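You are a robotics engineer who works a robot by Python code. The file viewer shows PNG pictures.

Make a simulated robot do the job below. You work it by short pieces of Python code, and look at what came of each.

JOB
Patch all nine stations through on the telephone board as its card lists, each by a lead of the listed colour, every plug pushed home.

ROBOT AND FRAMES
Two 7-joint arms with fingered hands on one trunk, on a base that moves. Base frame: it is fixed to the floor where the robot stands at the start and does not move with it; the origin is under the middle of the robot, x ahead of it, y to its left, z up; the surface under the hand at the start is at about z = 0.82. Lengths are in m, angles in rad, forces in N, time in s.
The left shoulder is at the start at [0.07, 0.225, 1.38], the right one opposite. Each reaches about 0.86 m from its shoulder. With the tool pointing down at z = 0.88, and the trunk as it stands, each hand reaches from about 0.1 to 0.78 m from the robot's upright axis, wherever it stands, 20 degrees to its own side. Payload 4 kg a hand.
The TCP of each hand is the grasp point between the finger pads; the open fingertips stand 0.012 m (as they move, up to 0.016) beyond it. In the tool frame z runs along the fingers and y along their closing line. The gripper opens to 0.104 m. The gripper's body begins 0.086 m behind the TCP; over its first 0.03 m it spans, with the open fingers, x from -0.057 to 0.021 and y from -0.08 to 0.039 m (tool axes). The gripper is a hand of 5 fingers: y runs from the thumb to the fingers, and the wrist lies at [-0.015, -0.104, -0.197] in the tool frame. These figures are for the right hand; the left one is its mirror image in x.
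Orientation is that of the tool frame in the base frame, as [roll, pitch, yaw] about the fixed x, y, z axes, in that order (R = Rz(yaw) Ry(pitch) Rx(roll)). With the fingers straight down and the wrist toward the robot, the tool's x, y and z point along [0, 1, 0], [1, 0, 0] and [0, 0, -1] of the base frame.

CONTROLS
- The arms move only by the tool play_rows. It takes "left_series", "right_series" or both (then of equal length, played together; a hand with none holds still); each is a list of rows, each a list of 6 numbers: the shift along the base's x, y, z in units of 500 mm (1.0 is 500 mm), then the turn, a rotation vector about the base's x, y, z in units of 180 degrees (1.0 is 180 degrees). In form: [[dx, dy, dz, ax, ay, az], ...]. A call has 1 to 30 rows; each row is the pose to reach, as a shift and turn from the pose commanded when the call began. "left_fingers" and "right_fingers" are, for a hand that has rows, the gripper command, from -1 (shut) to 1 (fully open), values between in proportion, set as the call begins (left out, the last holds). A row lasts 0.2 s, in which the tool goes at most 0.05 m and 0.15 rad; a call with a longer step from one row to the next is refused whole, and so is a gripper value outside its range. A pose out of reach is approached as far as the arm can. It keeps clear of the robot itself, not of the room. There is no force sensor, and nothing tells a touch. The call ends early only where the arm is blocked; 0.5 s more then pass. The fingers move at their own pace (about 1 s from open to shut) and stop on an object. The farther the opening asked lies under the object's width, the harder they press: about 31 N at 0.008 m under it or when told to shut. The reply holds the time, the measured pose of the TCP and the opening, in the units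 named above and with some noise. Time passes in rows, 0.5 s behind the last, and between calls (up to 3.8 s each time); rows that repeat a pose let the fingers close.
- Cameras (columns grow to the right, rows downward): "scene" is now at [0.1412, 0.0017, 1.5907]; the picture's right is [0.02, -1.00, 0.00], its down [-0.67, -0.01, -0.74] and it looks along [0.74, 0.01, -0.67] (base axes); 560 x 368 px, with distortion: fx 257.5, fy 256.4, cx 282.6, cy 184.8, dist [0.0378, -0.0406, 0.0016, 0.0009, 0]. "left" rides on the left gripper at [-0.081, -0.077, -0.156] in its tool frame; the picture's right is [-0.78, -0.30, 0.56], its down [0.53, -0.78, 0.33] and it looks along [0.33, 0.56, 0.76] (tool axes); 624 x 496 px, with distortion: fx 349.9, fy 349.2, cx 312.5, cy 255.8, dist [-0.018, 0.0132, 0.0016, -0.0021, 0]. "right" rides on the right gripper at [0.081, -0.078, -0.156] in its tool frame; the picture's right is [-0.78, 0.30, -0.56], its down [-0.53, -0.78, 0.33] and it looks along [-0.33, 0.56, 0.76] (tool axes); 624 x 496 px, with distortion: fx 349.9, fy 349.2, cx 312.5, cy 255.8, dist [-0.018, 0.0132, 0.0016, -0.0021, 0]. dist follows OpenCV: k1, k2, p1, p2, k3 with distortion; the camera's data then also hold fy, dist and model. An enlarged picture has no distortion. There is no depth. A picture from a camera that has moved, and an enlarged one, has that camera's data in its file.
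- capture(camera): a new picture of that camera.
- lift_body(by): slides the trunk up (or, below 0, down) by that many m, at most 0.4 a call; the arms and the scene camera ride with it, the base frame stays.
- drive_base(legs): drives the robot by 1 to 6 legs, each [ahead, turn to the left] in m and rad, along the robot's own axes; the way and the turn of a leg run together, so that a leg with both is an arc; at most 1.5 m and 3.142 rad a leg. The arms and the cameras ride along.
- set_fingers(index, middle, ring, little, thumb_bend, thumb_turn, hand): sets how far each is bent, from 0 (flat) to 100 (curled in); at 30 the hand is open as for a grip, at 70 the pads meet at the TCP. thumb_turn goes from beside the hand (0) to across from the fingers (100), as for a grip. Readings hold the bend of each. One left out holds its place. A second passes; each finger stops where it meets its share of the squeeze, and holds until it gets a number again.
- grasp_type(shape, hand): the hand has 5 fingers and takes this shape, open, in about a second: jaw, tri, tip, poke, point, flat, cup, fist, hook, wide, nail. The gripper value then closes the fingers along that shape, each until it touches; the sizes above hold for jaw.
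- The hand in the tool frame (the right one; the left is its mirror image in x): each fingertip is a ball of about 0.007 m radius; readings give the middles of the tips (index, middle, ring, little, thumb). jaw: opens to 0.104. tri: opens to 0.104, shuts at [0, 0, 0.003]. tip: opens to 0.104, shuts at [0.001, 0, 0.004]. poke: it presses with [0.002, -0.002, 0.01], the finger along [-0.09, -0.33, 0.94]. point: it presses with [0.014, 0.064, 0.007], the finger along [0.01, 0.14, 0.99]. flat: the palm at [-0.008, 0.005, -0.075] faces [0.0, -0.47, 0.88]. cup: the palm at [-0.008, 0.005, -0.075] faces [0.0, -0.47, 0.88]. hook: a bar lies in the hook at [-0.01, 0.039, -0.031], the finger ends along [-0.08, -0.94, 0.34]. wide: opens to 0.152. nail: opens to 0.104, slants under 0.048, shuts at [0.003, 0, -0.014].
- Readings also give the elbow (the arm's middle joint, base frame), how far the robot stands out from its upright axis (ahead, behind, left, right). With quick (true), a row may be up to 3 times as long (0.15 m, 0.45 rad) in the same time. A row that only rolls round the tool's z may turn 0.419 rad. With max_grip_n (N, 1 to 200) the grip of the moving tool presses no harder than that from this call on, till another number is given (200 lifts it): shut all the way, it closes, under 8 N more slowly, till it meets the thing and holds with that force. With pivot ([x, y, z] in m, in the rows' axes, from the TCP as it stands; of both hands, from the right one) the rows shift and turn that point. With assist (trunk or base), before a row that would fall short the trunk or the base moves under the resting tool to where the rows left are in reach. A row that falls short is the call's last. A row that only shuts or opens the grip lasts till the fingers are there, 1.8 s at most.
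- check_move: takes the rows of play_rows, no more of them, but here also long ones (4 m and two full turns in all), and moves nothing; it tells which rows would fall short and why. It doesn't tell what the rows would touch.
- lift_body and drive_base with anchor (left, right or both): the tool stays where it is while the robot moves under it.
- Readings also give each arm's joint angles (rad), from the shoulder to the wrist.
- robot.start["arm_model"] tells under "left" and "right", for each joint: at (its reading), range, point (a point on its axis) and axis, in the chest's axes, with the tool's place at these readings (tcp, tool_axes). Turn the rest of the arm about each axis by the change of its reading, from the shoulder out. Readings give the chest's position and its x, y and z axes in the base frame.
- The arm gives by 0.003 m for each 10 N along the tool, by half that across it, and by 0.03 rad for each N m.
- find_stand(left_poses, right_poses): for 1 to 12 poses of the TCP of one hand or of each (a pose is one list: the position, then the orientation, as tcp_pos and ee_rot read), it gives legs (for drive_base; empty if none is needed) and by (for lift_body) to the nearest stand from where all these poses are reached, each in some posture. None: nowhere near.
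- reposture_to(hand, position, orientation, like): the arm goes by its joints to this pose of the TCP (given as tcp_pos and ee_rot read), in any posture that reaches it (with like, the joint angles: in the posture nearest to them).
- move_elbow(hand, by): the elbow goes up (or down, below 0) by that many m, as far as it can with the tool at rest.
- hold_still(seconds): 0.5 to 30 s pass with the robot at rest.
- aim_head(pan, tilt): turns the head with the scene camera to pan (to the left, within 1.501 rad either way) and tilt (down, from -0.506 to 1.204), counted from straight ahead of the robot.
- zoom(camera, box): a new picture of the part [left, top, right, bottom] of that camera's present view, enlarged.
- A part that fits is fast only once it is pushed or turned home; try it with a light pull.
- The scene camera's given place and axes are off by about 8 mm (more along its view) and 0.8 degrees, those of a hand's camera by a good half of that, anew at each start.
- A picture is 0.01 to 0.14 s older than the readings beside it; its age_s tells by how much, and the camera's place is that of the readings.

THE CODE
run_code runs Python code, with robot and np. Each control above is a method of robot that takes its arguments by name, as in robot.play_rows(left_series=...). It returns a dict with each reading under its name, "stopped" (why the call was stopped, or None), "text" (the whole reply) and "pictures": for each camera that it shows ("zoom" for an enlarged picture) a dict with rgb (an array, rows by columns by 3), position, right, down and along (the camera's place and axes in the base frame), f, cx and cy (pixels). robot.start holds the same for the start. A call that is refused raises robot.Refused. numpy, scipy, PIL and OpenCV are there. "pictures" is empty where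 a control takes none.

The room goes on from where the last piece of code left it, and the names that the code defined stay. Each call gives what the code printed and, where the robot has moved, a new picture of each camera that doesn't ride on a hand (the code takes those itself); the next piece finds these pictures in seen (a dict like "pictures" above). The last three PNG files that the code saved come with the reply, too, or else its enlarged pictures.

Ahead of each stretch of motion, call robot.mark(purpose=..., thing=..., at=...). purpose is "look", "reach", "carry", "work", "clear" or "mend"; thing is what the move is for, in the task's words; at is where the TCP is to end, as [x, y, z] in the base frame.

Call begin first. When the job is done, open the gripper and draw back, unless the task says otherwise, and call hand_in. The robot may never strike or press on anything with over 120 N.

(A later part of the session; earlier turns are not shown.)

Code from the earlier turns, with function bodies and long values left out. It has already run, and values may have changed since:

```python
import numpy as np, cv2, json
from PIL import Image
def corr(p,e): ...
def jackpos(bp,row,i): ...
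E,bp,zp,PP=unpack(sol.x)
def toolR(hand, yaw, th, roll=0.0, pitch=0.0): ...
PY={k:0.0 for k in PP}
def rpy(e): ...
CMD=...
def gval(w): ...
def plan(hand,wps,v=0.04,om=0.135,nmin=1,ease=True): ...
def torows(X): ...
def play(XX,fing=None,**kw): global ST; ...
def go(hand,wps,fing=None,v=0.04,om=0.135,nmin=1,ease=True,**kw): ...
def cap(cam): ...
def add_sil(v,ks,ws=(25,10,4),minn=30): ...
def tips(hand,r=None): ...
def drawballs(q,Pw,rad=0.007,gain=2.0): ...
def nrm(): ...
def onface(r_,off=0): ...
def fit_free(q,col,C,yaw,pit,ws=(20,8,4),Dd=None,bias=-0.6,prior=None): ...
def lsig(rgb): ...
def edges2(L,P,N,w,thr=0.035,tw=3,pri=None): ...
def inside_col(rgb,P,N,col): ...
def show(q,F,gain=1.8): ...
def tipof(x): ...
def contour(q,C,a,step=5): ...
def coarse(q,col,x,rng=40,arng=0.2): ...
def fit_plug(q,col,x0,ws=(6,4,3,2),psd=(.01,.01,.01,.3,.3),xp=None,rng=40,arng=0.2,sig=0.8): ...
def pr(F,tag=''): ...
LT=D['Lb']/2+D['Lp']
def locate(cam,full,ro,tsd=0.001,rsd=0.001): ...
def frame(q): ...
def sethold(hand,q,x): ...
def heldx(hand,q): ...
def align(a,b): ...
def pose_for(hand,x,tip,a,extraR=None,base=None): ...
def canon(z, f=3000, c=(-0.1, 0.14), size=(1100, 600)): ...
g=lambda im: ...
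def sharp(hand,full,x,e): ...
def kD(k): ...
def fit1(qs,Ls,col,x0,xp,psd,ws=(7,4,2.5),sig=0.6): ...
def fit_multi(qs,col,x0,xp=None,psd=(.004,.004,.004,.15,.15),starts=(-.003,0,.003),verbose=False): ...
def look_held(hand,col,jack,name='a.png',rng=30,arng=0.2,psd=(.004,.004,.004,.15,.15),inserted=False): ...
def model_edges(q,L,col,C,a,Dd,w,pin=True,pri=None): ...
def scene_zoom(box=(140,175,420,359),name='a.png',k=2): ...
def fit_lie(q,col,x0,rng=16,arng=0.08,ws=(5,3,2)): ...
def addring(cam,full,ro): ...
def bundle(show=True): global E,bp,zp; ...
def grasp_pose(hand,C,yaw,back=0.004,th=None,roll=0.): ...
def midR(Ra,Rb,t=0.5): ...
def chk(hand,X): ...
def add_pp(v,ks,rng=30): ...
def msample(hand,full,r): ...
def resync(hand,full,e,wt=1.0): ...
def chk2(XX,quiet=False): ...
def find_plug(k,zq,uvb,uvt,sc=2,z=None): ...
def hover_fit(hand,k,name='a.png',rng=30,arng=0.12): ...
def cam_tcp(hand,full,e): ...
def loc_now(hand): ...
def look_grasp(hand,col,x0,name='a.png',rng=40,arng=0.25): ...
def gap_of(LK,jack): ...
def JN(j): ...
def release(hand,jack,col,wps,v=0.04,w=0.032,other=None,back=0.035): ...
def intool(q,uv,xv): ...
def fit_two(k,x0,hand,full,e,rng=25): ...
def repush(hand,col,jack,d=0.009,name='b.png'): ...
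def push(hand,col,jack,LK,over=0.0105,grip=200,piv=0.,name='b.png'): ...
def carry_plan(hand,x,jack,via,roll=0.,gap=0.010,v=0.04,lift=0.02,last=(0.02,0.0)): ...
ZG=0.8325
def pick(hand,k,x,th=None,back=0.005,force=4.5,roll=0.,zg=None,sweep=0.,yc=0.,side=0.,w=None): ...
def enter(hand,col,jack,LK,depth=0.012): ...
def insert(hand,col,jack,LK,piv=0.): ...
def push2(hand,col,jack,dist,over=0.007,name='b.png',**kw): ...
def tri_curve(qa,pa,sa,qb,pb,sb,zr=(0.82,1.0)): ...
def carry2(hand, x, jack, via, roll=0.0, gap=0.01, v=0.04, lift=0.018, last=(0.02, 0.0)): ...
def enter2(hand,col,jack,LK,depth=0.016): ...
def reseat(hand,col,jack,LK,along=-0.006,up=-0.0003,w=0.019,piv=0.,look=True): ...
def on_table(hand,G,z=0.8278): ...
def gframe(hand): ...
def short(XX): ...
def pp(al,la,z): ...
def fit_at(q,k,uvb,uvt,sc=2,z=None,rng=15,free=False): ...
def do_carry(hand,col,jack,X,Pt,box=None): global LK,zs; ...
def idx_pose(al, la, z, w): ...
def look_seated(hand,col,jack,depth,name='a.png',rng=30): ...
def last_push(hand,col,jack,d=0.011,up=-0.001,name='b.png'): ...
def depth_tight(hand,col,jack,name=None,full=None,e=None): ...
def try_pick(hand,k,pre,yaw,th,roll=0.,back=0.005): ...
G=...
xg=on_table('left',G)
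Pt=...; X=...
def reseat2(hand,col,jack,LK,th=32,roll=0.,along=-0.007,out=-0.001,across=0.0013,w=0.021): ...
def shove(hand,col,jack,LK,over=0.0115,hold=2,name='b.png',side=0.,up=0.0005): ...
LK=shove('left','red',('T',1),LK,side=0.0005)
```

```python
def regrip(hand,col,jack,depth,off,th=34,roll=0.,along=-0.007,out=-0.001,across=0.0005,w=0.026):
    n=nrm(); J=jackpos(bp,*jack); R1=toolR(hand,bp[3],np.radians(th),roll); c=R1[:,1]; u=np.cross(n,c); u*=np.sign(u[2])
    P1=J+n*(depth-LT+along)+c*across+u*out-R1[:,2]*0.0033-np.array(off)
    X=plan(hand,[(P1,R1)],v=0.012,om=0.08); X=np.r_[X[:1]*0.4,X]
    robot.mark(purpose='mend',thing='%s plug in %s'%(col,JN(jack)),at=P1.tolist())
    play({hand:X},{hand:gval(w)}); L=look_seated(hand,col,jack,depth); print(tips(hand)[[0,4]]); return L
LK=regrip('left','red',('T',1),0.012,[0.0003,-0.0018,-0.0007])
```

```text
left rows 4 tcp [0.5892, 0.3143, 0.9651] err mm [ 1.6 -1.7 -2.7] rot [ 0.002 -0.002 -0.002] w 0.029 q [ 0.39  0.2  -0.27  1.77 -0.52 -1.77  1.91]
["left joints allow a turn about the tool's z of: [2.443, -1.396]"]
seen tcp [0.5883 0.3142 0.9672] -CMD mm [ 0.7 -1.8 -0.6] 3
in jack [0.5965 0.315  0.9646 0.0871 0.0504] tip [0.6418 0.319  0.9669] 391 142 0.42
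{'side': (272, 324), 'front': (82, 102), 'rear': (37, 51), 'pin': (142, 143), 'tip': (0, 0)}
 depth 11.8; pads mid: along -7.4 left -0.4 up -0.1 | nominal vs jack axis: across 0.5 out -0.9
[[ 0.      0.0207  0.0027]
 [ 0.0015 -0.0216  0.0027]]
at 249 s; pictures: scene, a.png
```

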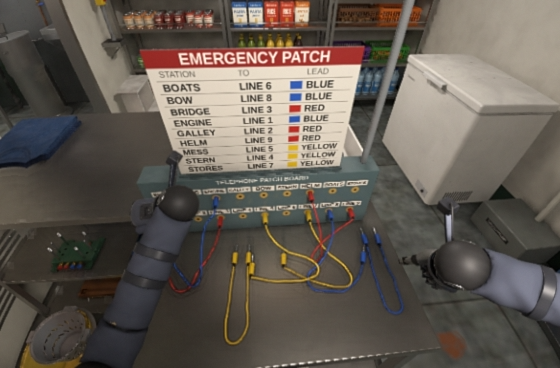

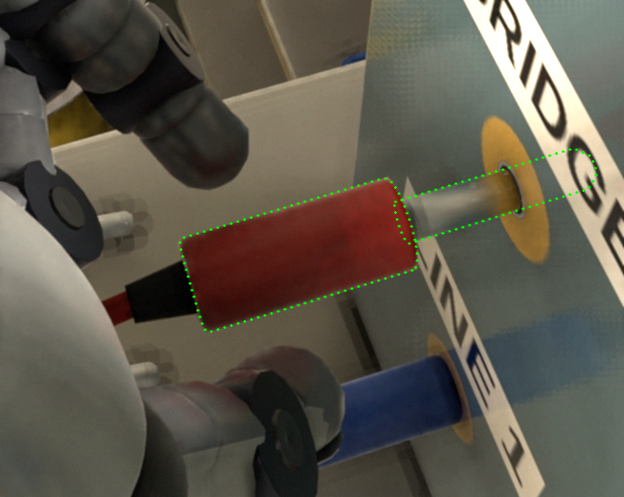

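```python
def mv(hand,rows,fing=None,**kw):
    n,c,u=gframe(hand); X=np.array([np.r_[(n*a_+c*b_+u*c_)*1e-3,0,0,0] for a_,b_,c_ in rows])
    r=play({hand:X},None if fing is None else {hand:fing},**kw); print(tips(hand)[[0,4]]); return r
robot.mark(purpose='work',thing='red plug into BRIDGE',at=(CMD['left'][0]+nrm()*0.018).tolist())
mv('left',[(0,0,0),(0,0,0),(3,-1,0),(7,-1.5,-0.5),(10,-1.5,-0.8)],-1,max_grip_n=200)
LK=look_seated('left','red',('T',1),0.018)
```

```text
left rows 5 tcp [0.5944, 0.3162, 0.9666] err mm [-3.3  0.7 -0.4] rot [0.001 0.002 0.004] w 0.0066 q [ 0.41  0.19 -0.27  1.73 -0.53 -1.76  1.91]
["left joints allow a turn about the tool's z of: [2.443, -2.269]"]
[[-0.001   0.0101  0.004 ]
 [ 0.0008 -0.0119  0.002 ]]
seen tcp [0.5935 0.3142 0.9681] -CMD mm [-4.2 -1.3  1.1] 3
in jack [0.6012 0.316  0.9659 0.077  0.0304] tip [0.6465 0.3195 0.9673] 266 82 0.59
{'side': (139, 280), 'front': (96, 103), 'rear': (31, 38), 'pin': (82, 92), 'tip': (0, 0)}
 depth 16.5; pads mid: along -6.0 left -1.8 up -0.3 | nominal vs jack axis: across -0.0 out 0.0
at 251 s; pictures: scene, a.png
```

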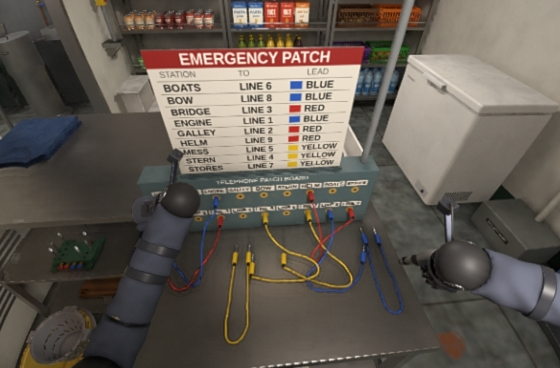

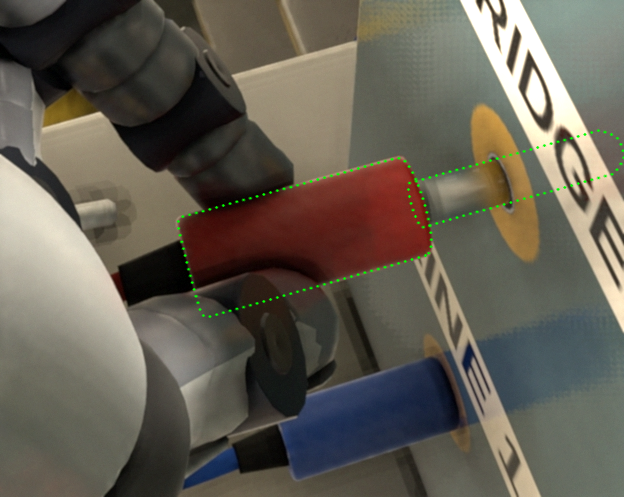

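```python
mv('left',[(4,-0.3,0),(9,-0.6,-0.2),(14,-0.8,-0.5),(19,-0.8,-1.2),(19,-0.8,-0.5),(10.5,0,0.8)])
LK=look_seated('left','red',('T',1),0.029); depth_tight('left','red',('T',1),None,LK['full'],LK['e'])
```

```text
left rows 6 tcp [0.6068, 0.3172, 0.9677] err mm [-1.3  0.6 -0.1] rot [-0.    -0.001  0.005] w 0.0067 q [ 0.44  0.2  -0.27  1.69 -0.52 -1.75  1.92]
["left joints allow a turn about the tool's z of: [2.443, -3.142]"]
[[-0.001   0.0101  0.004 ]
 [ 0.0008 -0.0119  0.002 ]]
seen tcp [0.6074 0.3153 0.9673] -CMD mm [-0.8 -1.4 -0.5] 2
in jack [0.6146 0.3166 0.9658 0.0595 0.0665] tip [0.6599 0.3193 0.9688] 369 0 0.21
{'side': (248, 264), 'front': (91, 96), 'rear': (30, 38), 'pin': (0, 0), 'tip': (0, 0)}
 depth 29.9; pads mid: along -5.6 left -1.5 up -1.0 | nominal vs jack axis: across -0.4 out -0.8
('T', 1) depth 30.00 [ 0.6146  0.3169  0.9652  0.0933 -0.001 ] {'side': (225, 254), 'front': (95, 105), 'rear': (5, 7), 'pin': (0, 0), 'tip': (0, 0)}
at 253 s; pictures: scene, a.png
```

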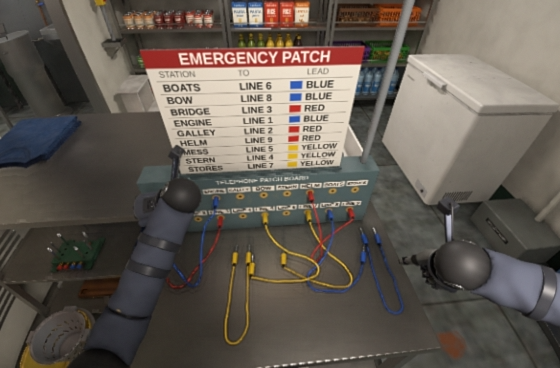

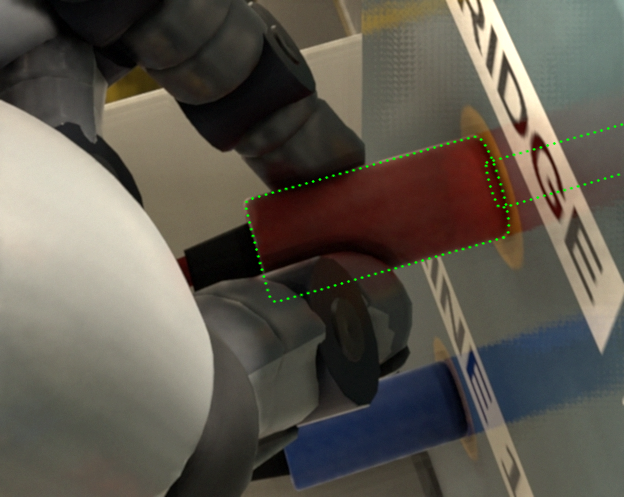

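```python
def shove2(hand,col,jack,LK,over=0.011,name='b.png',side=0.,up=0.):
    dist=(0.030-gap_of(LK,jack)+over)*1e3
    al=[3,7,10]+list(np.linspace(10,dist,int(np.ceil((dist-10)/5))+1)[1:])
    rows=[(0,0,0),(0,0,0)]+[(a_,np.interp(a_,[0,3,7,10,dist-5],[0,-1+side,-1.5+side,-1.5+side,-2.3+side]),np.interp(a_,[0,3,10,dist-10,dist],[0,up,-0.8+up,-1+up,-2+up])) for a_ in al]
    rows+=[(dist,-2.3+side,-1.2+up),(dist-over*1e3+2.3,-1.5+side,up)]
    n,c,u=gframe(hand); X=np.array([np.r_[(n*a_+c*b_+u*c_)*1e-3,0,0,0] for a_,b_,c_ in rows])
    if not chk2({hand:X}): return LK
    mv(hand,rows,-1,max_grip_n=200)
    L=look_seated(hand,col,jack,0.029,name)
    if gap_of(L,jack)>0.026: L['tight']=depth_tight(hand,col,jack,None,L['full'],L['e'])
    return L
thg=np.radians(34)
Pg,Rg=grasp_pose('left',PP['r2'],PY['r2'],back=0.005,th=thg); R0=CMD['left'][1]
r=release('left',('T',1),'red',[([0.545,0.36,0.985],midR(R0,Rg,0.4)),([0.50,0.385,0.92],Rg),(Pg+[-0.014,0.004,0.028],Rg)],w=0.026)
if r:
    H=hover_fit('left','r2',name='a.png'); Image.fromarray(H['full']['rgb']).resize((1248,992)).save('b.png')
    zs=scene_zoom((110,170,330,315),'c.png',2)
```

```text
OK
left rows 9 tcp [0.506, 0.3587, 0.86] err mm [-1.1 -0.9 -0.5] rot [ 0.    -0.002 -0.001] w 0.028 q [-0.03  0.33 -0.16  1.88 -0.44 -1.41  1.97]
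["left joints allow a turn about the tool's z of: [6.109, -3.84]"]
rings [] e [0. 0. 0. 0. 0. 0.] res 0.0
lying [ 0.5293  0.3558  0.8274 -0.0333  0.    ] {'side': (107, 107), 'front': (27, 31), 'rear': (2, 2), 'pin': (95, 95), 'tip': (17, 17)} moved [0.0012 0.0015 0.     0.0002 0.    ]
free [ 0.5286  0.355   0.8297 -0.0286 -0.0123] tip [0.5741 0.3537 0.8291] 141 112 0.07
true-CMD mm [-0.8 -0.2  0.4]
at 256 s; pictures: scene, a.png, b.png, c.png
```

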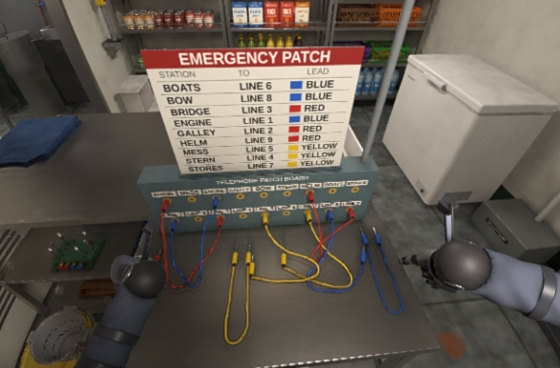

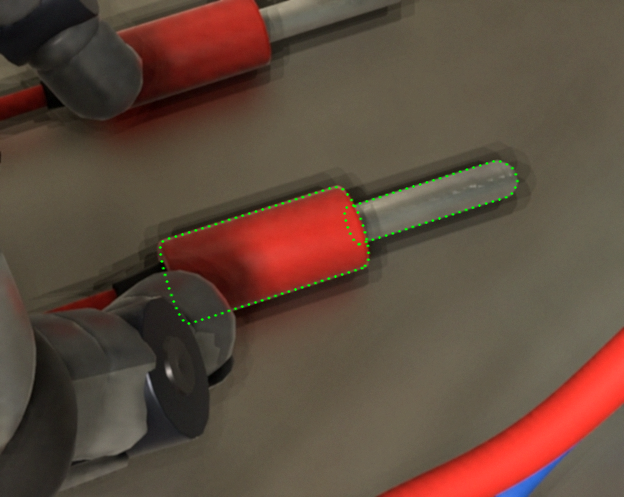

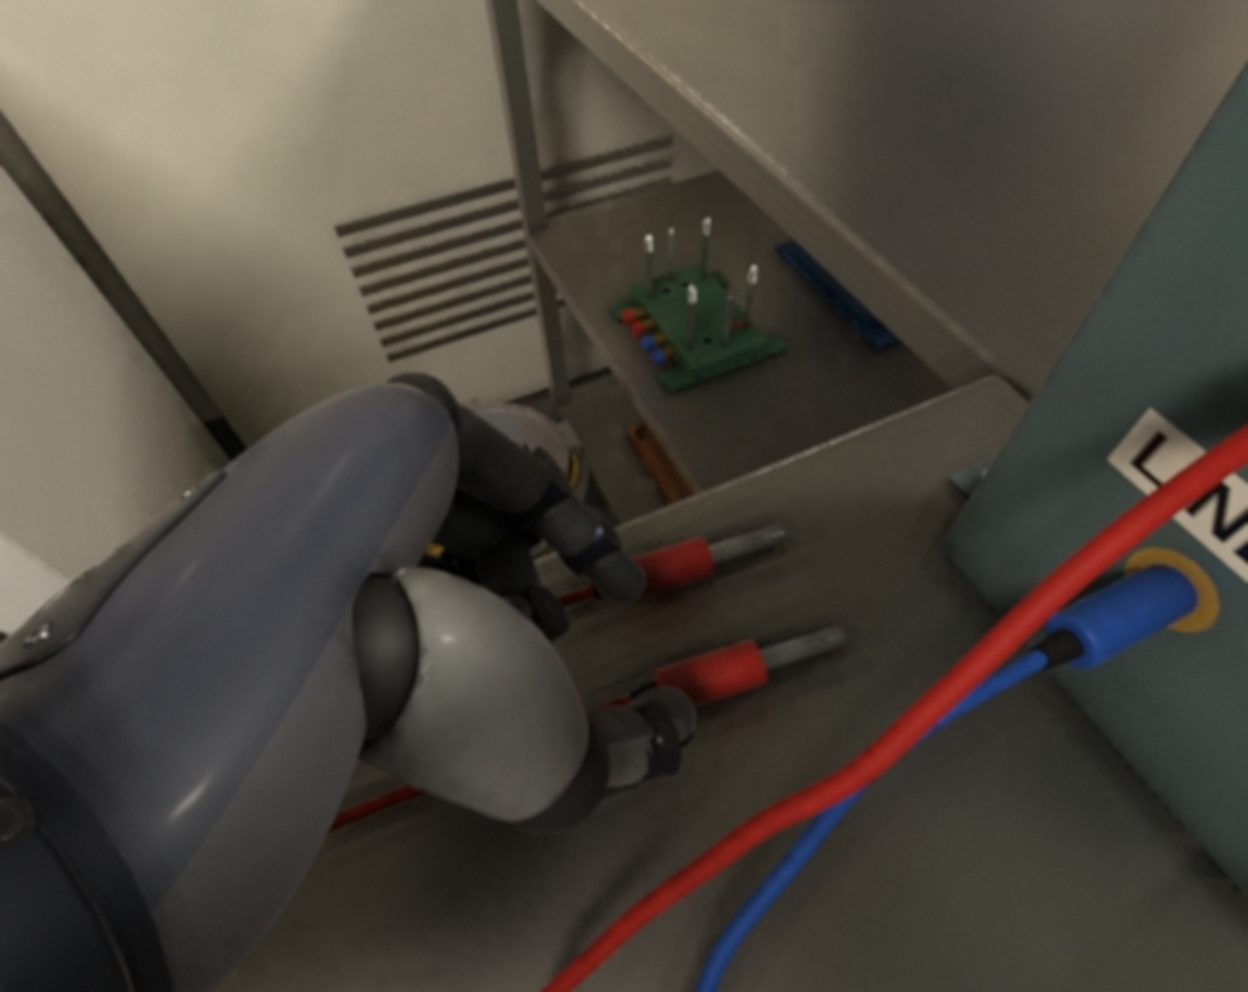

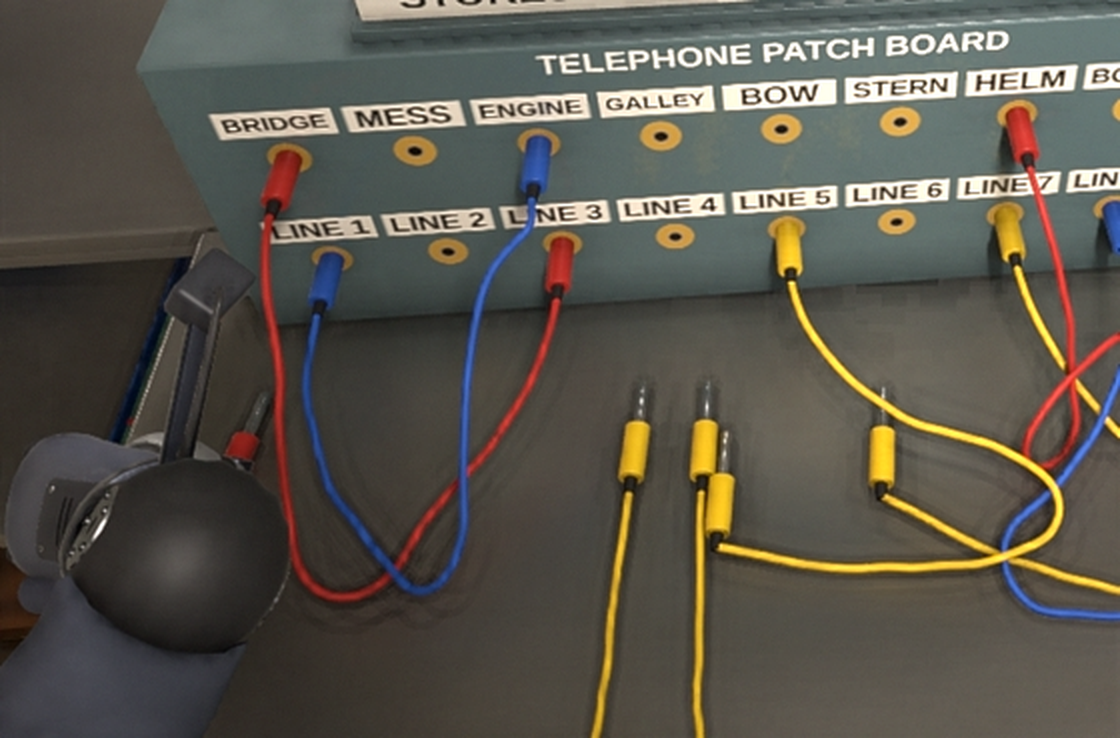

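```python
qr=corr(H['full'],E['left'])
print(tri_curve(qr,[(1240,435),(1100,550),(960,685),(860,775),(760,830),(660,900),(560,980)],2,zs,[(272,215),(266,270),(275,340),(280,420),(285,500),(298,570),(335,598),(385,580),(420,530),(470,470)],2).round(3))
x=(H['F']['x']+np.r_[H['F2']['x'][:2],zp,H['F2']['x'][3],0])/2
robot.mark(purpose='reach',thing='red plug for LINE 2',at=[x[0],x[1],ZG])
G=pick('left','r2',x,th=thg,back=0.005,force=4.5,side=-0.0005,w=0.022)
```

```text
[[0.6   0.323 0.946 0.125]
 [0.565 0.313 0.945 0.264]
 [0.541 0.305 0.931 0.208]
 [0.522 0.3   0.924 0.129]
 [0.51  0.301 0.901 0.138]
 [0.49  0.299 0.88  0.116]
 [0.465 0.295 0.841 0.094]]
left rows 4 tcp [0.5241, 0.3552, 0.8322] err mm [ 2.2 -0.9 -0.3] rot [-0.001 -0.005 -0.006] w 0.0211 q [ 0.01  0.31 -0.19  1.76 -0.46 -1.34  2.02]
["left joints allow a turn about the tool's z of: [6.109, -3.665]"]
left rows 3 tcp [0.5239, 0.3548, 0.8319] err mm [ 2.  -1.3 -0.6] rot [-0.    -0.002 -0.005] w 0.0096 q [ 0.01  0.31 -0.19  1.76 -0.46 -1.34  2.02]
["left joints allow a turn about the tool's z of: [6.109, -3.665]"]
[[-0.0014  0.0113  0.0039]
 [-0.0008 -0.0138  0.003 ]] 258.4
seen tcp [0.5223 0.3553 0.8323] -CMD mm [ 0.4 -0.8 -0.2] 0
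grasp [ 0.5283  0.3557  0.8263 -0.0308  0.0053] tip [0.5738 0.3543 0.8266] 289 324 0.25
 k 1.013 {'side': (199, 215), 'front': (84, 112), 'rear': (6, 8), 'pin': (295, 295), 'tip': (29, 29)} moved [-0.0006  0.0003 -0.0011  0.0001  0.0053]
 pads mid: along -3.2 above axis 3.8 mm
at 258 s; pictures: scene, a.png
```

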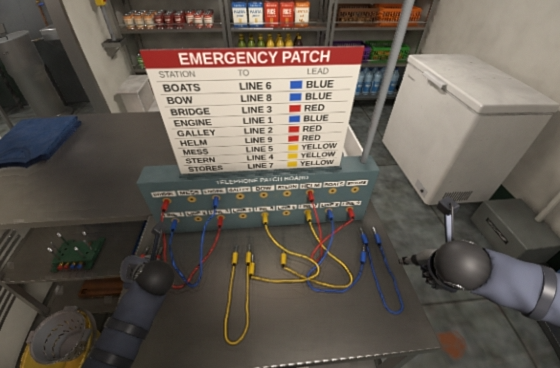

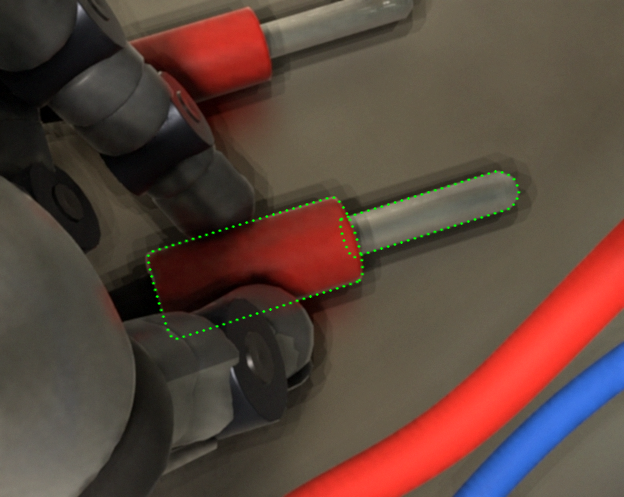

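```python
xg=on_table('left',G)
X,Pt=carry2('left',xg,('B',2),[([0.513,0.36,0.90],0.0,34,0.05),([0.50,0.343,0.958],0.0,34,0.15),([0.495,0.30,0.973],0.03,34,0.2),([0.502,0.264,0.945],0.08,34,0.2),([0.535,0.252,0.90],0.1,34,0.2)],roll=0.2,v=0.035,last=(0.012,0.001))
do_carry('left','red',('B',2),X,Pt,box=(110,170,330,315))
```

```text
11 [0.5754 0.2478 0.8848]
OK
left rows 11 tcp [0.5759, 0.2459, 0.8836] err mm [ 0.5 -1.9 -1.2] rot [-0.001 -0.     0.001] w 0.007 q [ 0.32  0.22 -0.43  1.69 -0.33 -1.68  2.25]
["left joints allow a turn about the tool's z of: [6.283, -1.745]"]
rings ['T2', 'B2'] e [-0.0004  0.0003  0.0008  0.0014 -0.001   0.0003] res 0.3
held [0.5824 0.2455 0.8776 0.085  0.0376] tip [0.6277 0.2494 0.8794] 278 324 0.32
 k 0.998 {'side': (163, 209), 'front': (90, 104), 'rear': (25, 32), 'pin': (295, 295), 'tip': (29, 29)} change in hand [-0.      0.0001 -0.0009 -0.0251  0.0426]
 tip-jack mm: along -9.5 left -2.1 up -1.0 | yaw err -0.020 pitch 0.038
at 261 s; pictures: scene, a.png, b.png, c.png
```

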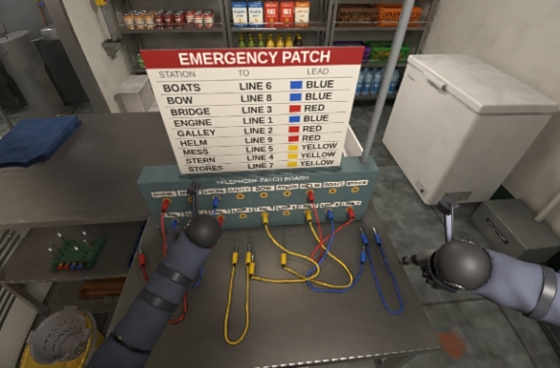

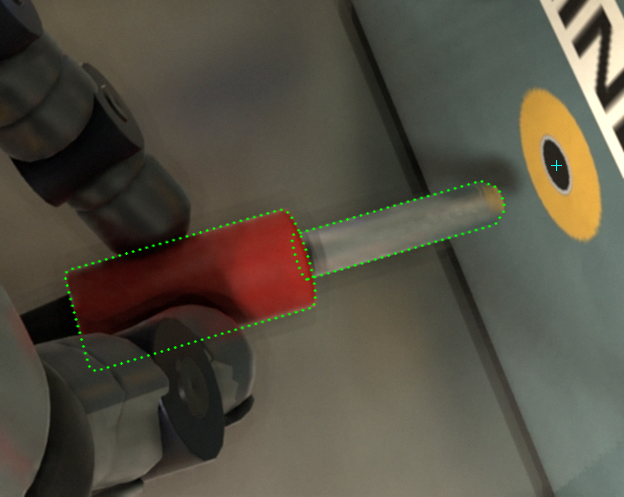

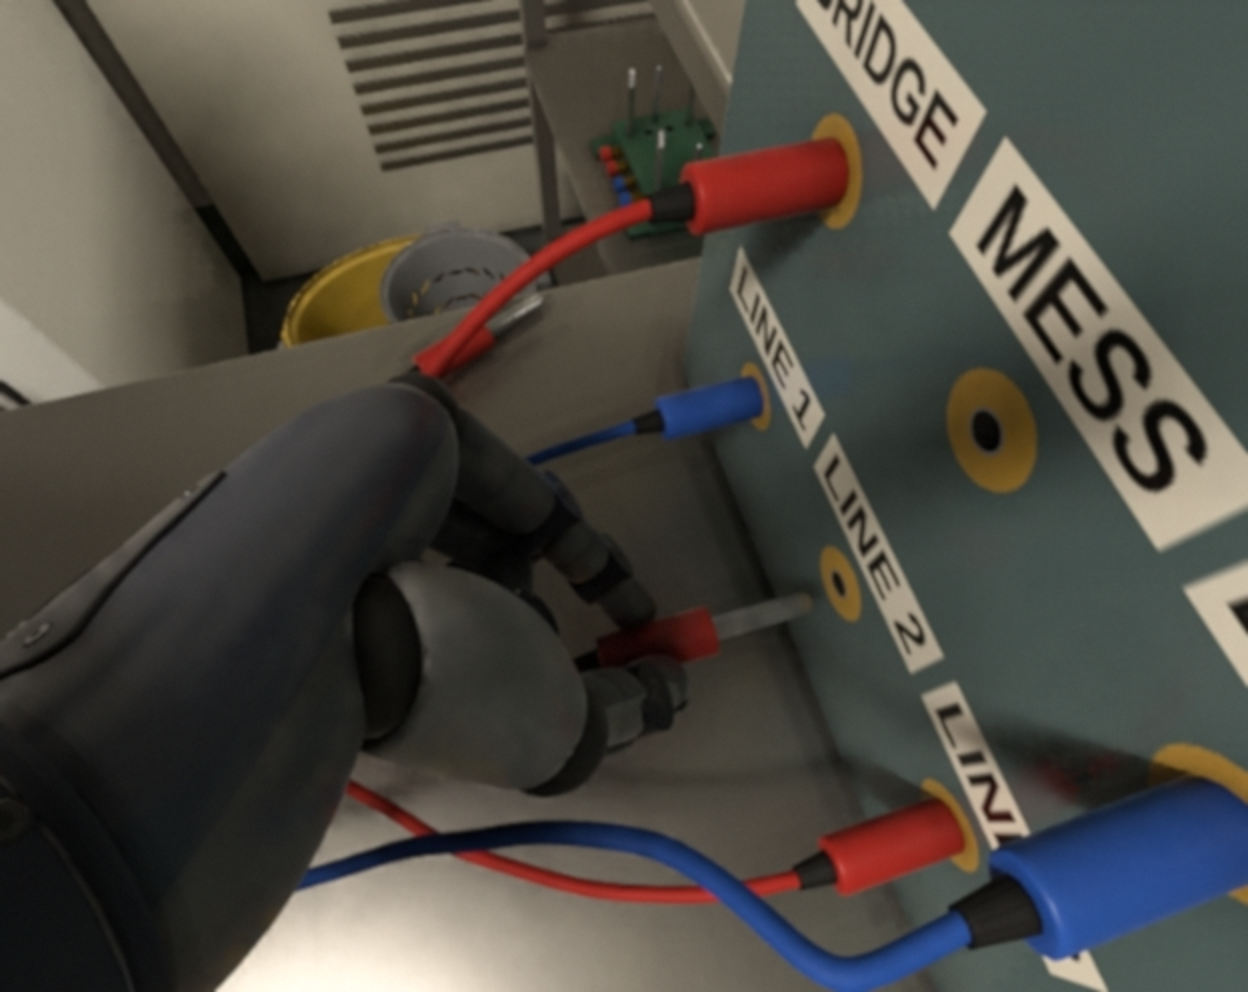

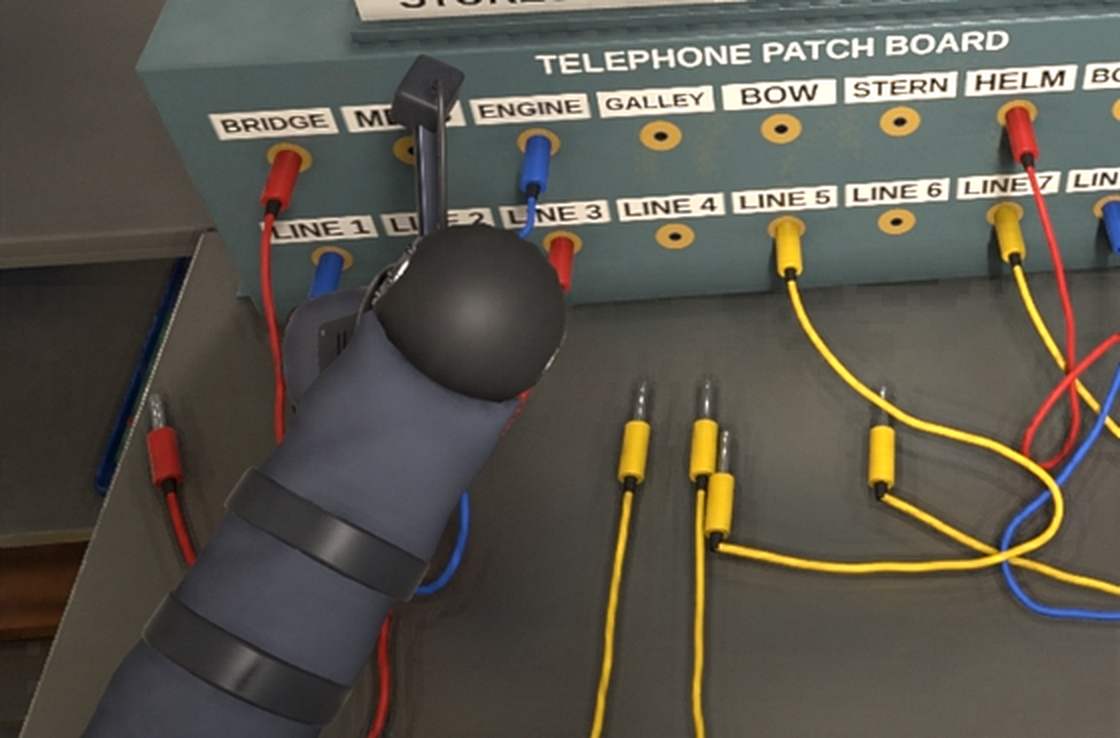

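```python
LK=enter2('left','red',('B',2),LK,depth=0.013)
if gap_of(LK,('B',2))>0.008:
    LK=reseat2('left','red',('B',2),LK,th=35,roll=0.2,across=0.0008)
    print(tips('left')[[0,4]])
Image.fromarray(LK['full']['rgb']).resize((1248,992)).save('b.png')
```

```text
left rows 4 tcp [0.5974, 0.2502, 0.8852] err mm [-0.5 -1.  -2.6] rot [ 0.002  0.005 -0.002] w 0.0049 q [ 0.4   0.2  -0.41  1.58 -0.32 -1.7   2.21]
["left joints allow a turn about the tool's z of: [6.283, -1.745]"]
seen tcp [0.5971 0.2497 0.8871] -CMD mm [-0.8 -1.5 -0.7] 2
in jack [0.6017 0.2494 0.8806 0.0772 0.0608] tip [0.647  0.2529 0.8833] 272 153 0.36
{'side': (156, 217), 'front': (94, 109), 'rear': (22, 33), 'pin': (153, 185), 'tip': (0, 0)}
 depth 10.0; pads mid: along -1.4 left -0.8 up 3.7 | nominal vs jack axis: across 0.1 out 4.1
OK
left rows 2 tcp [0.5941, 0.2491, 0.8808] err mm [ 1.1 -1.3 -1.7] rot [ 0.006  0.    -0.003] w 0.0197 q [ 0.36  0.21 -0.42  1.62 -0.35 -1.64  2.25]
["left joints allow a turn about the tool's z of: [6.283, -1.745]"]
seen tcp [0.5934 0.2485 0.8831] -CMD mm [ 0.4 -1.9  0.5] 2
in jack [0.6015 0.2488 0.881  0.0799 0.0986] tip [0.6467 0.2524 0.8855] 427 189 0.25
{'side': (282, 304), 'front': (109, 112), 'rear': (36, 52), 'pin': (189, 210), 'tip': (0, 0)}
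 depth 9.6; pads mid: along -5.7 left -1.0 up -1.3 | nominal vs jack axis: across 0.0 out 0.1
[[ 0.0001  0.0178  0.0042]
 [ 0.0002 -0.0196  0.0045]]
at 264 s; pictures: scene, a.png, b.png
```

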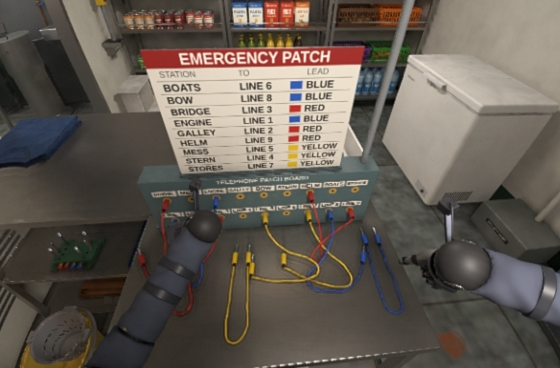

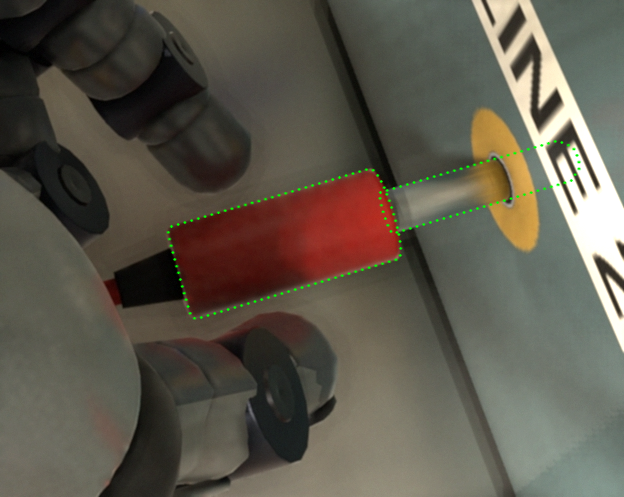

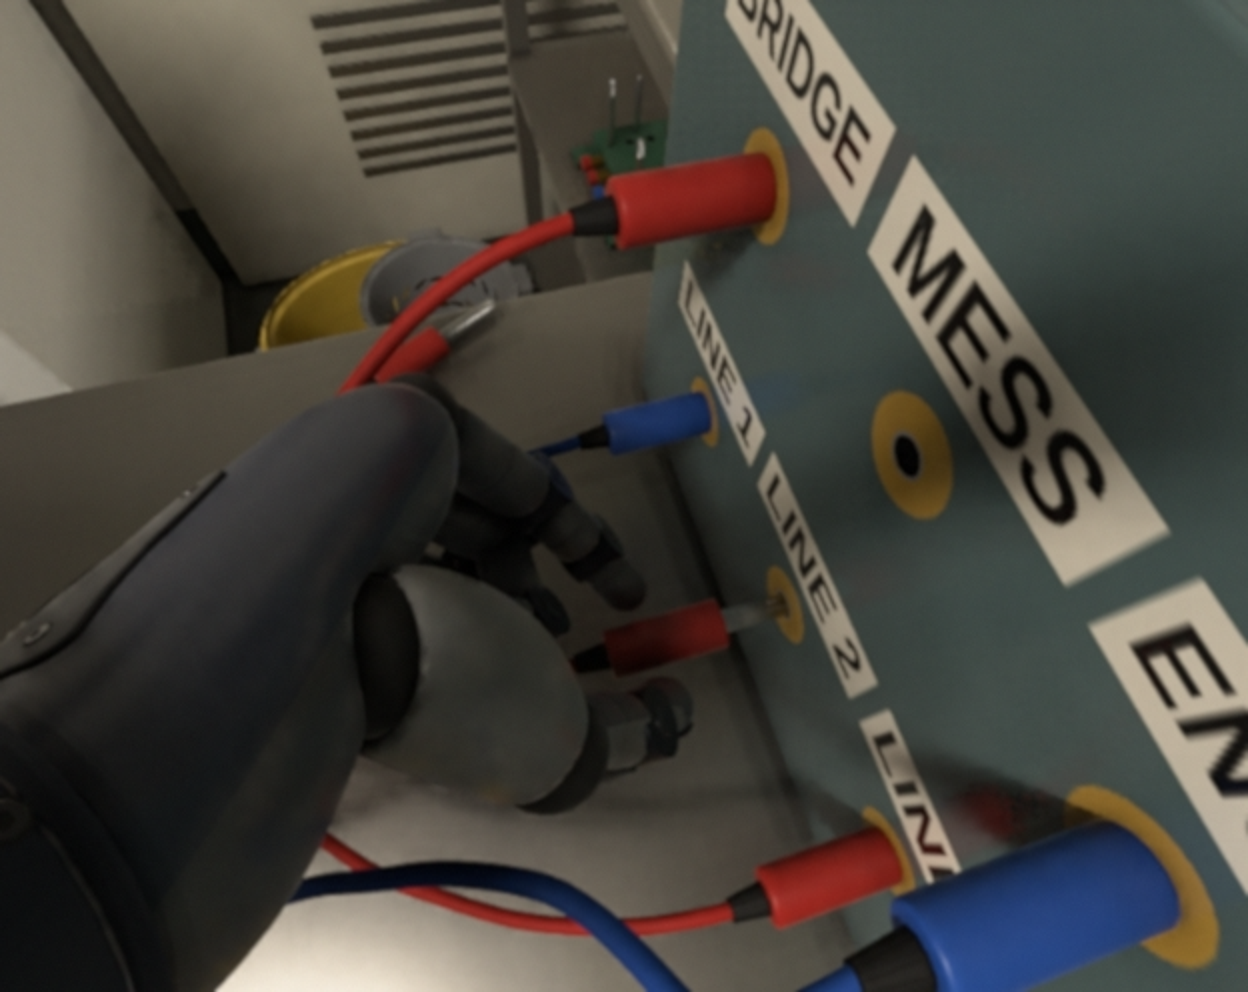

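```python
LK=shove2('left','red',('B',2),LK,side=0.3)
```

```text
OK
left rows 12 tcp [0.6158, 0.2503, 0.8812] err mm [ 0.1 -1.3 -1.6] rot [0.003 0.004 0.   ] w 0.0082 q [ 0.42  0.22 -0.44  1.53 -0.31 -1.62  2.27]
["left joints allow a turn about the tool's z of: [6.283, -1.92]"]
[[-0.0011  0.0103  0.0028]
 [ 0.0017 -0.0114  0.0022]]
seen tcp [0.6151 0.2505 0.8818] -CMD mm [-0.6 -1.2 -1. ] 1
in jack [0.6216 0.2516 0.8795 0.0794 0.0444] tip [0.667  0.2552 0.8815] 335 0 0.33
{'side': (209, 274), 'front': (94, 108), 'rear': (32, 41), 'pin': (0, 0), 'tip': (0, 0)}
 depth 30.1; pads mid: along -5.5 left -1.4 up 0.2 | nominal vs jack axis: across -0.0 out -1.3
('B', 2) depth 29.80 [ 0.6213  0.2513  0.8805  0.0938 -0.002 ] {'side': (221, 273), 'front': (91, 105), 'rear': (3, 8), 'pin': (0, 0), 'tip': (0, 0)}
at 267 s; pictures: scene, b.png
```

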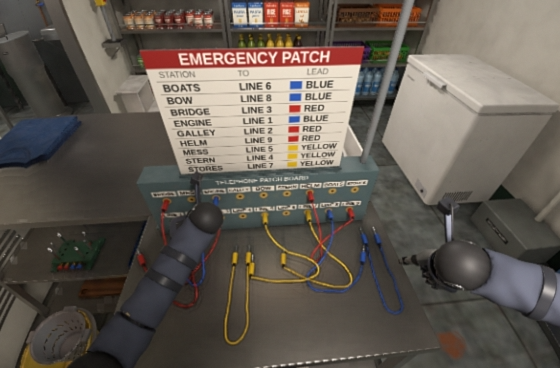

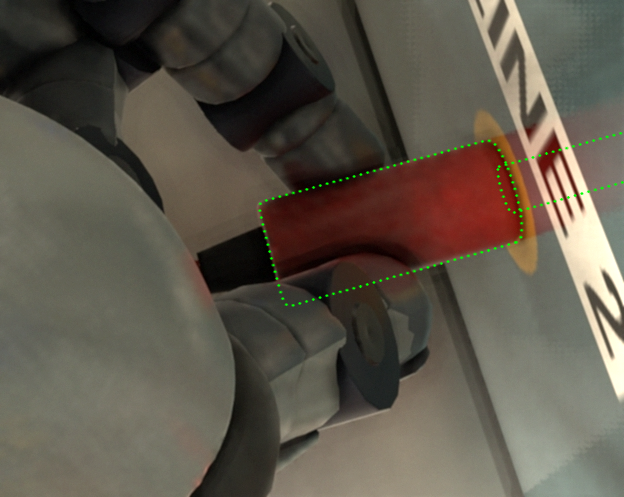

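```python
thg=np.radians(34)
Pg,Rg=grasp_pose('left',PP['y1'],PY['y1'],back=0.005,th=thg); R0=CMD['left'][1]
r=release('left',('B',2),'red',[([0.545,0.252,0.945],R0),([0.495,0.235,0.962],R0),([0.485,0.165,0.935],midR(R0,Rg,0.6)),(Pg+[-0.014,-0.002,0.028],Rg)],w=0.024)
if r:
    H=hover_fit('left','y1',name='a.png'); Image.fromarray(H['full']['rgb']).resize((1248,992)).save('b.png')
    zs=scene_zoom((110,170,330,315),'c.png',2)
```

```text
OK
left rows 10 tcp [0.5189, 0.135, 0.8597] err mm [ 1.8 -1.2 -0.8] rot [ 0.001 -0.002  0.001] w 0.0245 q [ 0.26  0.05 -0.71  1.63 -0.66 -1.82  2.33]
["left joints allow a turn about the tool's z of: [3.491, -0.524]"]
rings ['B4'] e [-0.0001  0.0017  0.     -0.0002 -0.      0.0001] res 0.0
lying [ 0.5389  0.1357  0.8274  0.0182 -0.    ] {'side': (103, 103), 'front': (27, 33), 'rear': (4, 5), 'pin': (97, 97), 'tip': (17, 17)} moved [ 0.0007 -0.0018 -0.     -0.0177 -0.    ]
free [ 0.5386  0.1351  0.8288  0.0252 -0.0187] tip [0.5841 0.1363 0.8279] 142 113 0.1
true-CMD mm [ 1.3 -1.5 -1.4]
at 271 s; pictures: scene, a.png, b.png, c.png
```

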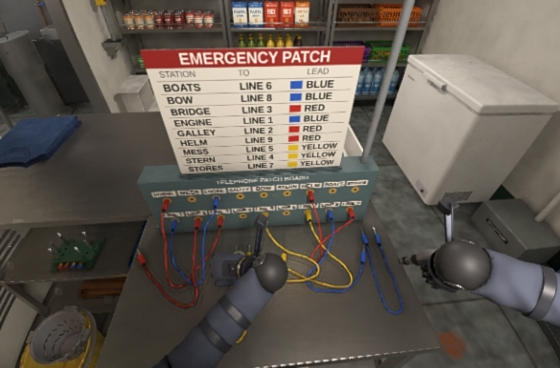

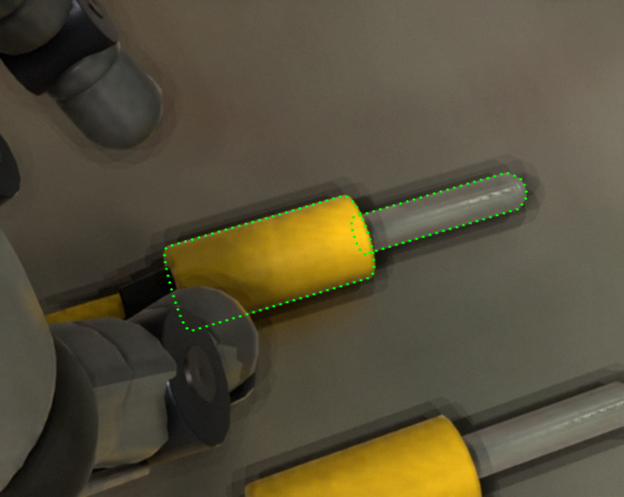

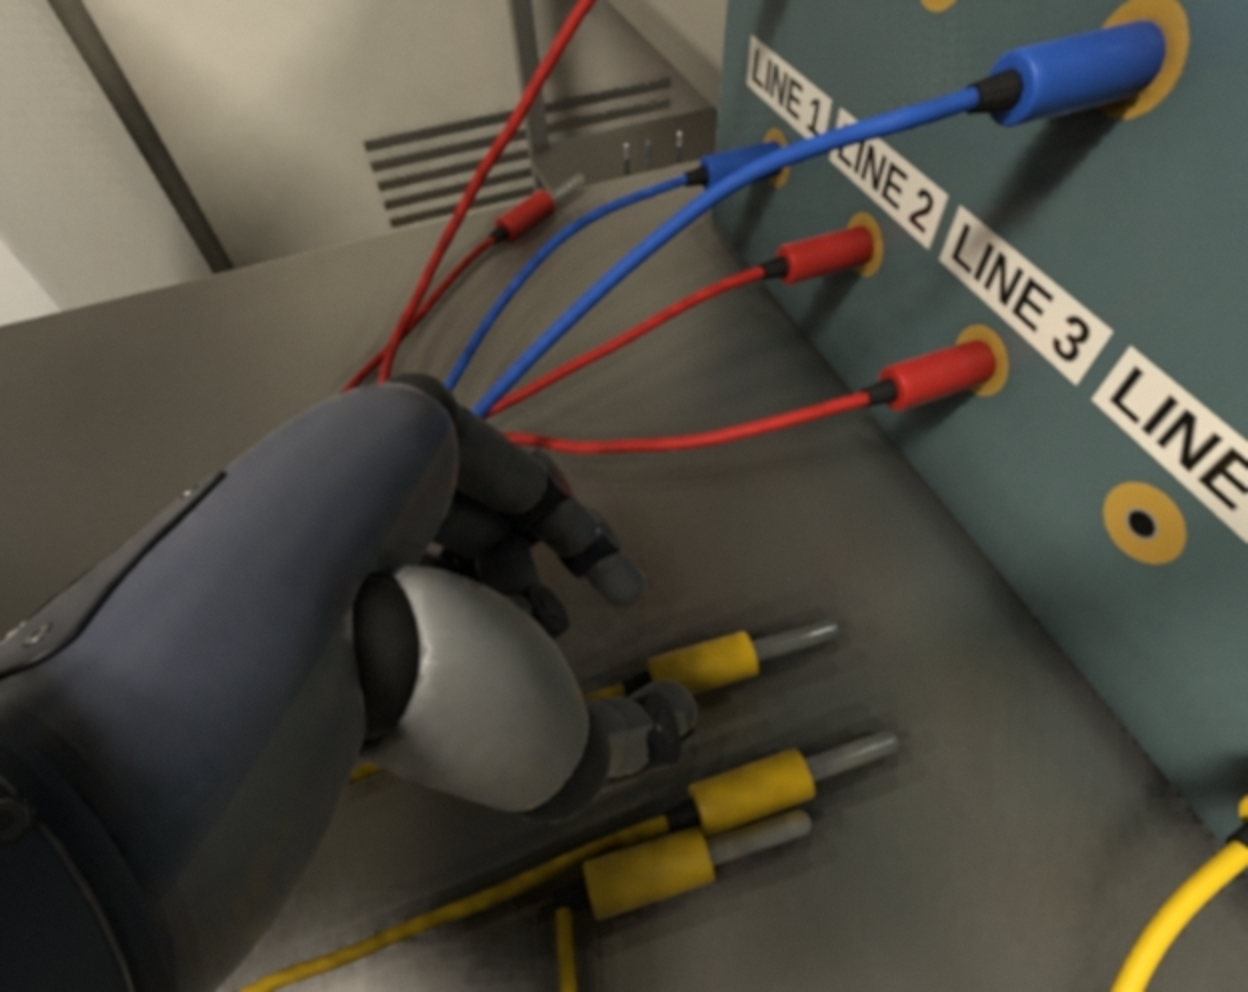

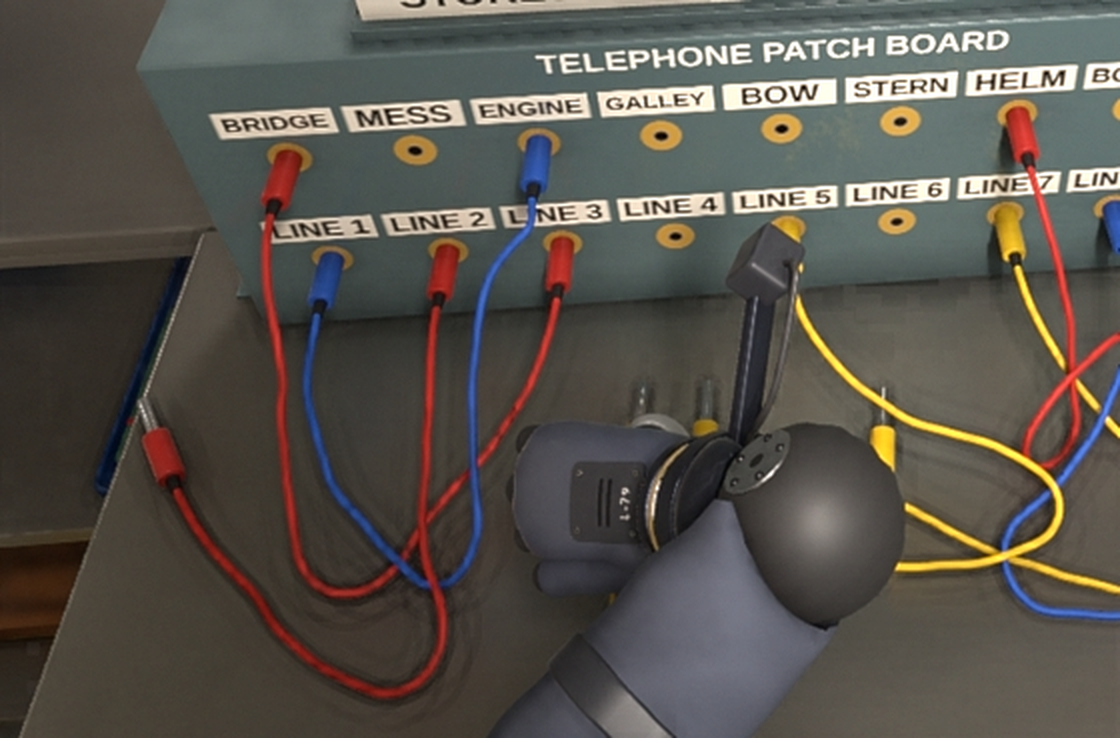

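```python
x=(H['F']['x']+np.r_[H['F2']['x'][:2],zp,H['F2']['x'][3],0])/2
robot.mark(purpose='reach',thing='yellow plug for LINE 4',at=[x[0],x[1],ZG])
G=pick('left','y1',x,th=thg,back=0.005,force=4.5,side=0.001,zg=0.832)
def grip_ok(hand,G):
    t=tips(hand)[[0,4]]; sep=t[0,1]-t[1,1]; print('sep',round(sep,4)); return 0.0215<sep<0.029 and G['F']['nb']>100
if grip_ok('left',G):
    xg=on_table('left',G)
    X,Pt=carry2('left',xg,('B',4),[([0.552,0.126,0.872],0.07,34,0.05)],roll=0.1,v=0.03,last=(0.015,0.0))
    do_carry('left','yellow',('B',4),X,Pt,box=(110,170,330,315))
```

```text
left rows 4 tcp [0.5315, 0.1381, 0.832] err mm [-0.1  0.8  0. ] rot [ 0.001 -0.003 -0.001] w 0.0249 q [ 0.27  0.05 -0.71  1.53 -0.64 -1.73  2.38]
["left joints allow a turn about the tool's z of: [3.665, -0.524]"]
left rows 3 tcp [0.5316, 0.1382, 0.8318] err mm [-0.   0.9 -0.2] rot [-0.001 -0.001 -0.002] w 0.0091 q [ 0.27  0.05 -0.71  1.53 -0.64 -1.73  2.38]
["left joints allow a turn about the tool's z of: [3.665, -0.524]"]
[[-0.0007  0.0124  0.0042]
 [-0.0011 -0.0121  0.0025]] 273.2
seen tcp [0.5316 0.1367 0.8323] -CMD mm [-0.1 -0.6  0.3] 1
grasp [ 0.5387  0.1383  0.828   0.0077 -0.0104] tip [0.5842 0.1387 0.8276] 318 321 0.48
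 k 0.995 {'side': (230, 254), 'front': (80, 111), 'rear': (8, 9), 'pin': (292, 292), 'tip': (29, 29)} moved [-0.      0.0029  0.0006 -0.014  -0.0104]
 pads mid: along -4.6 above axis 2.0 mm
sep 0.0245
5 [0.5886 0.114  0.8847]
OK
left rows 5 tcp [0.5896, 0.1161, 0.8857] err mm [1.  2.1 1. ] rot [ 0.002  0.005 -0.001] w 0.0088 q [ 0.5  -0.02 -0.69  1.4  -0.49 -1.83  2.42]
["left joints allow a turn about the tool's z of: [6.283, -0.698]"]
rings ['T4', 'B4'] e [ 0.0003  0.     -0.001  -0.0001 -0.      0.0001] res 0.0
held [0.5966 0.1162 0.8793 0.0696 0.0262] tip [0.6419 0.1194 0.8805] 325 325 0.35
 k 0.992 {'side': (205, 228), 'front': (88, 107), 'rear': (32, 39), 'pin': (299, 300), 'tip': (26, 26)} change in hand [ 0.0004 -0.     -0.0003 -0.0323  0.0336]
 tip-jack mm: along -9.0 left -0.9 up 0.1 | yaw err -0.035 pitch 0.026
at 275 s; pictures: scene, a.png, b.png, c.png
```

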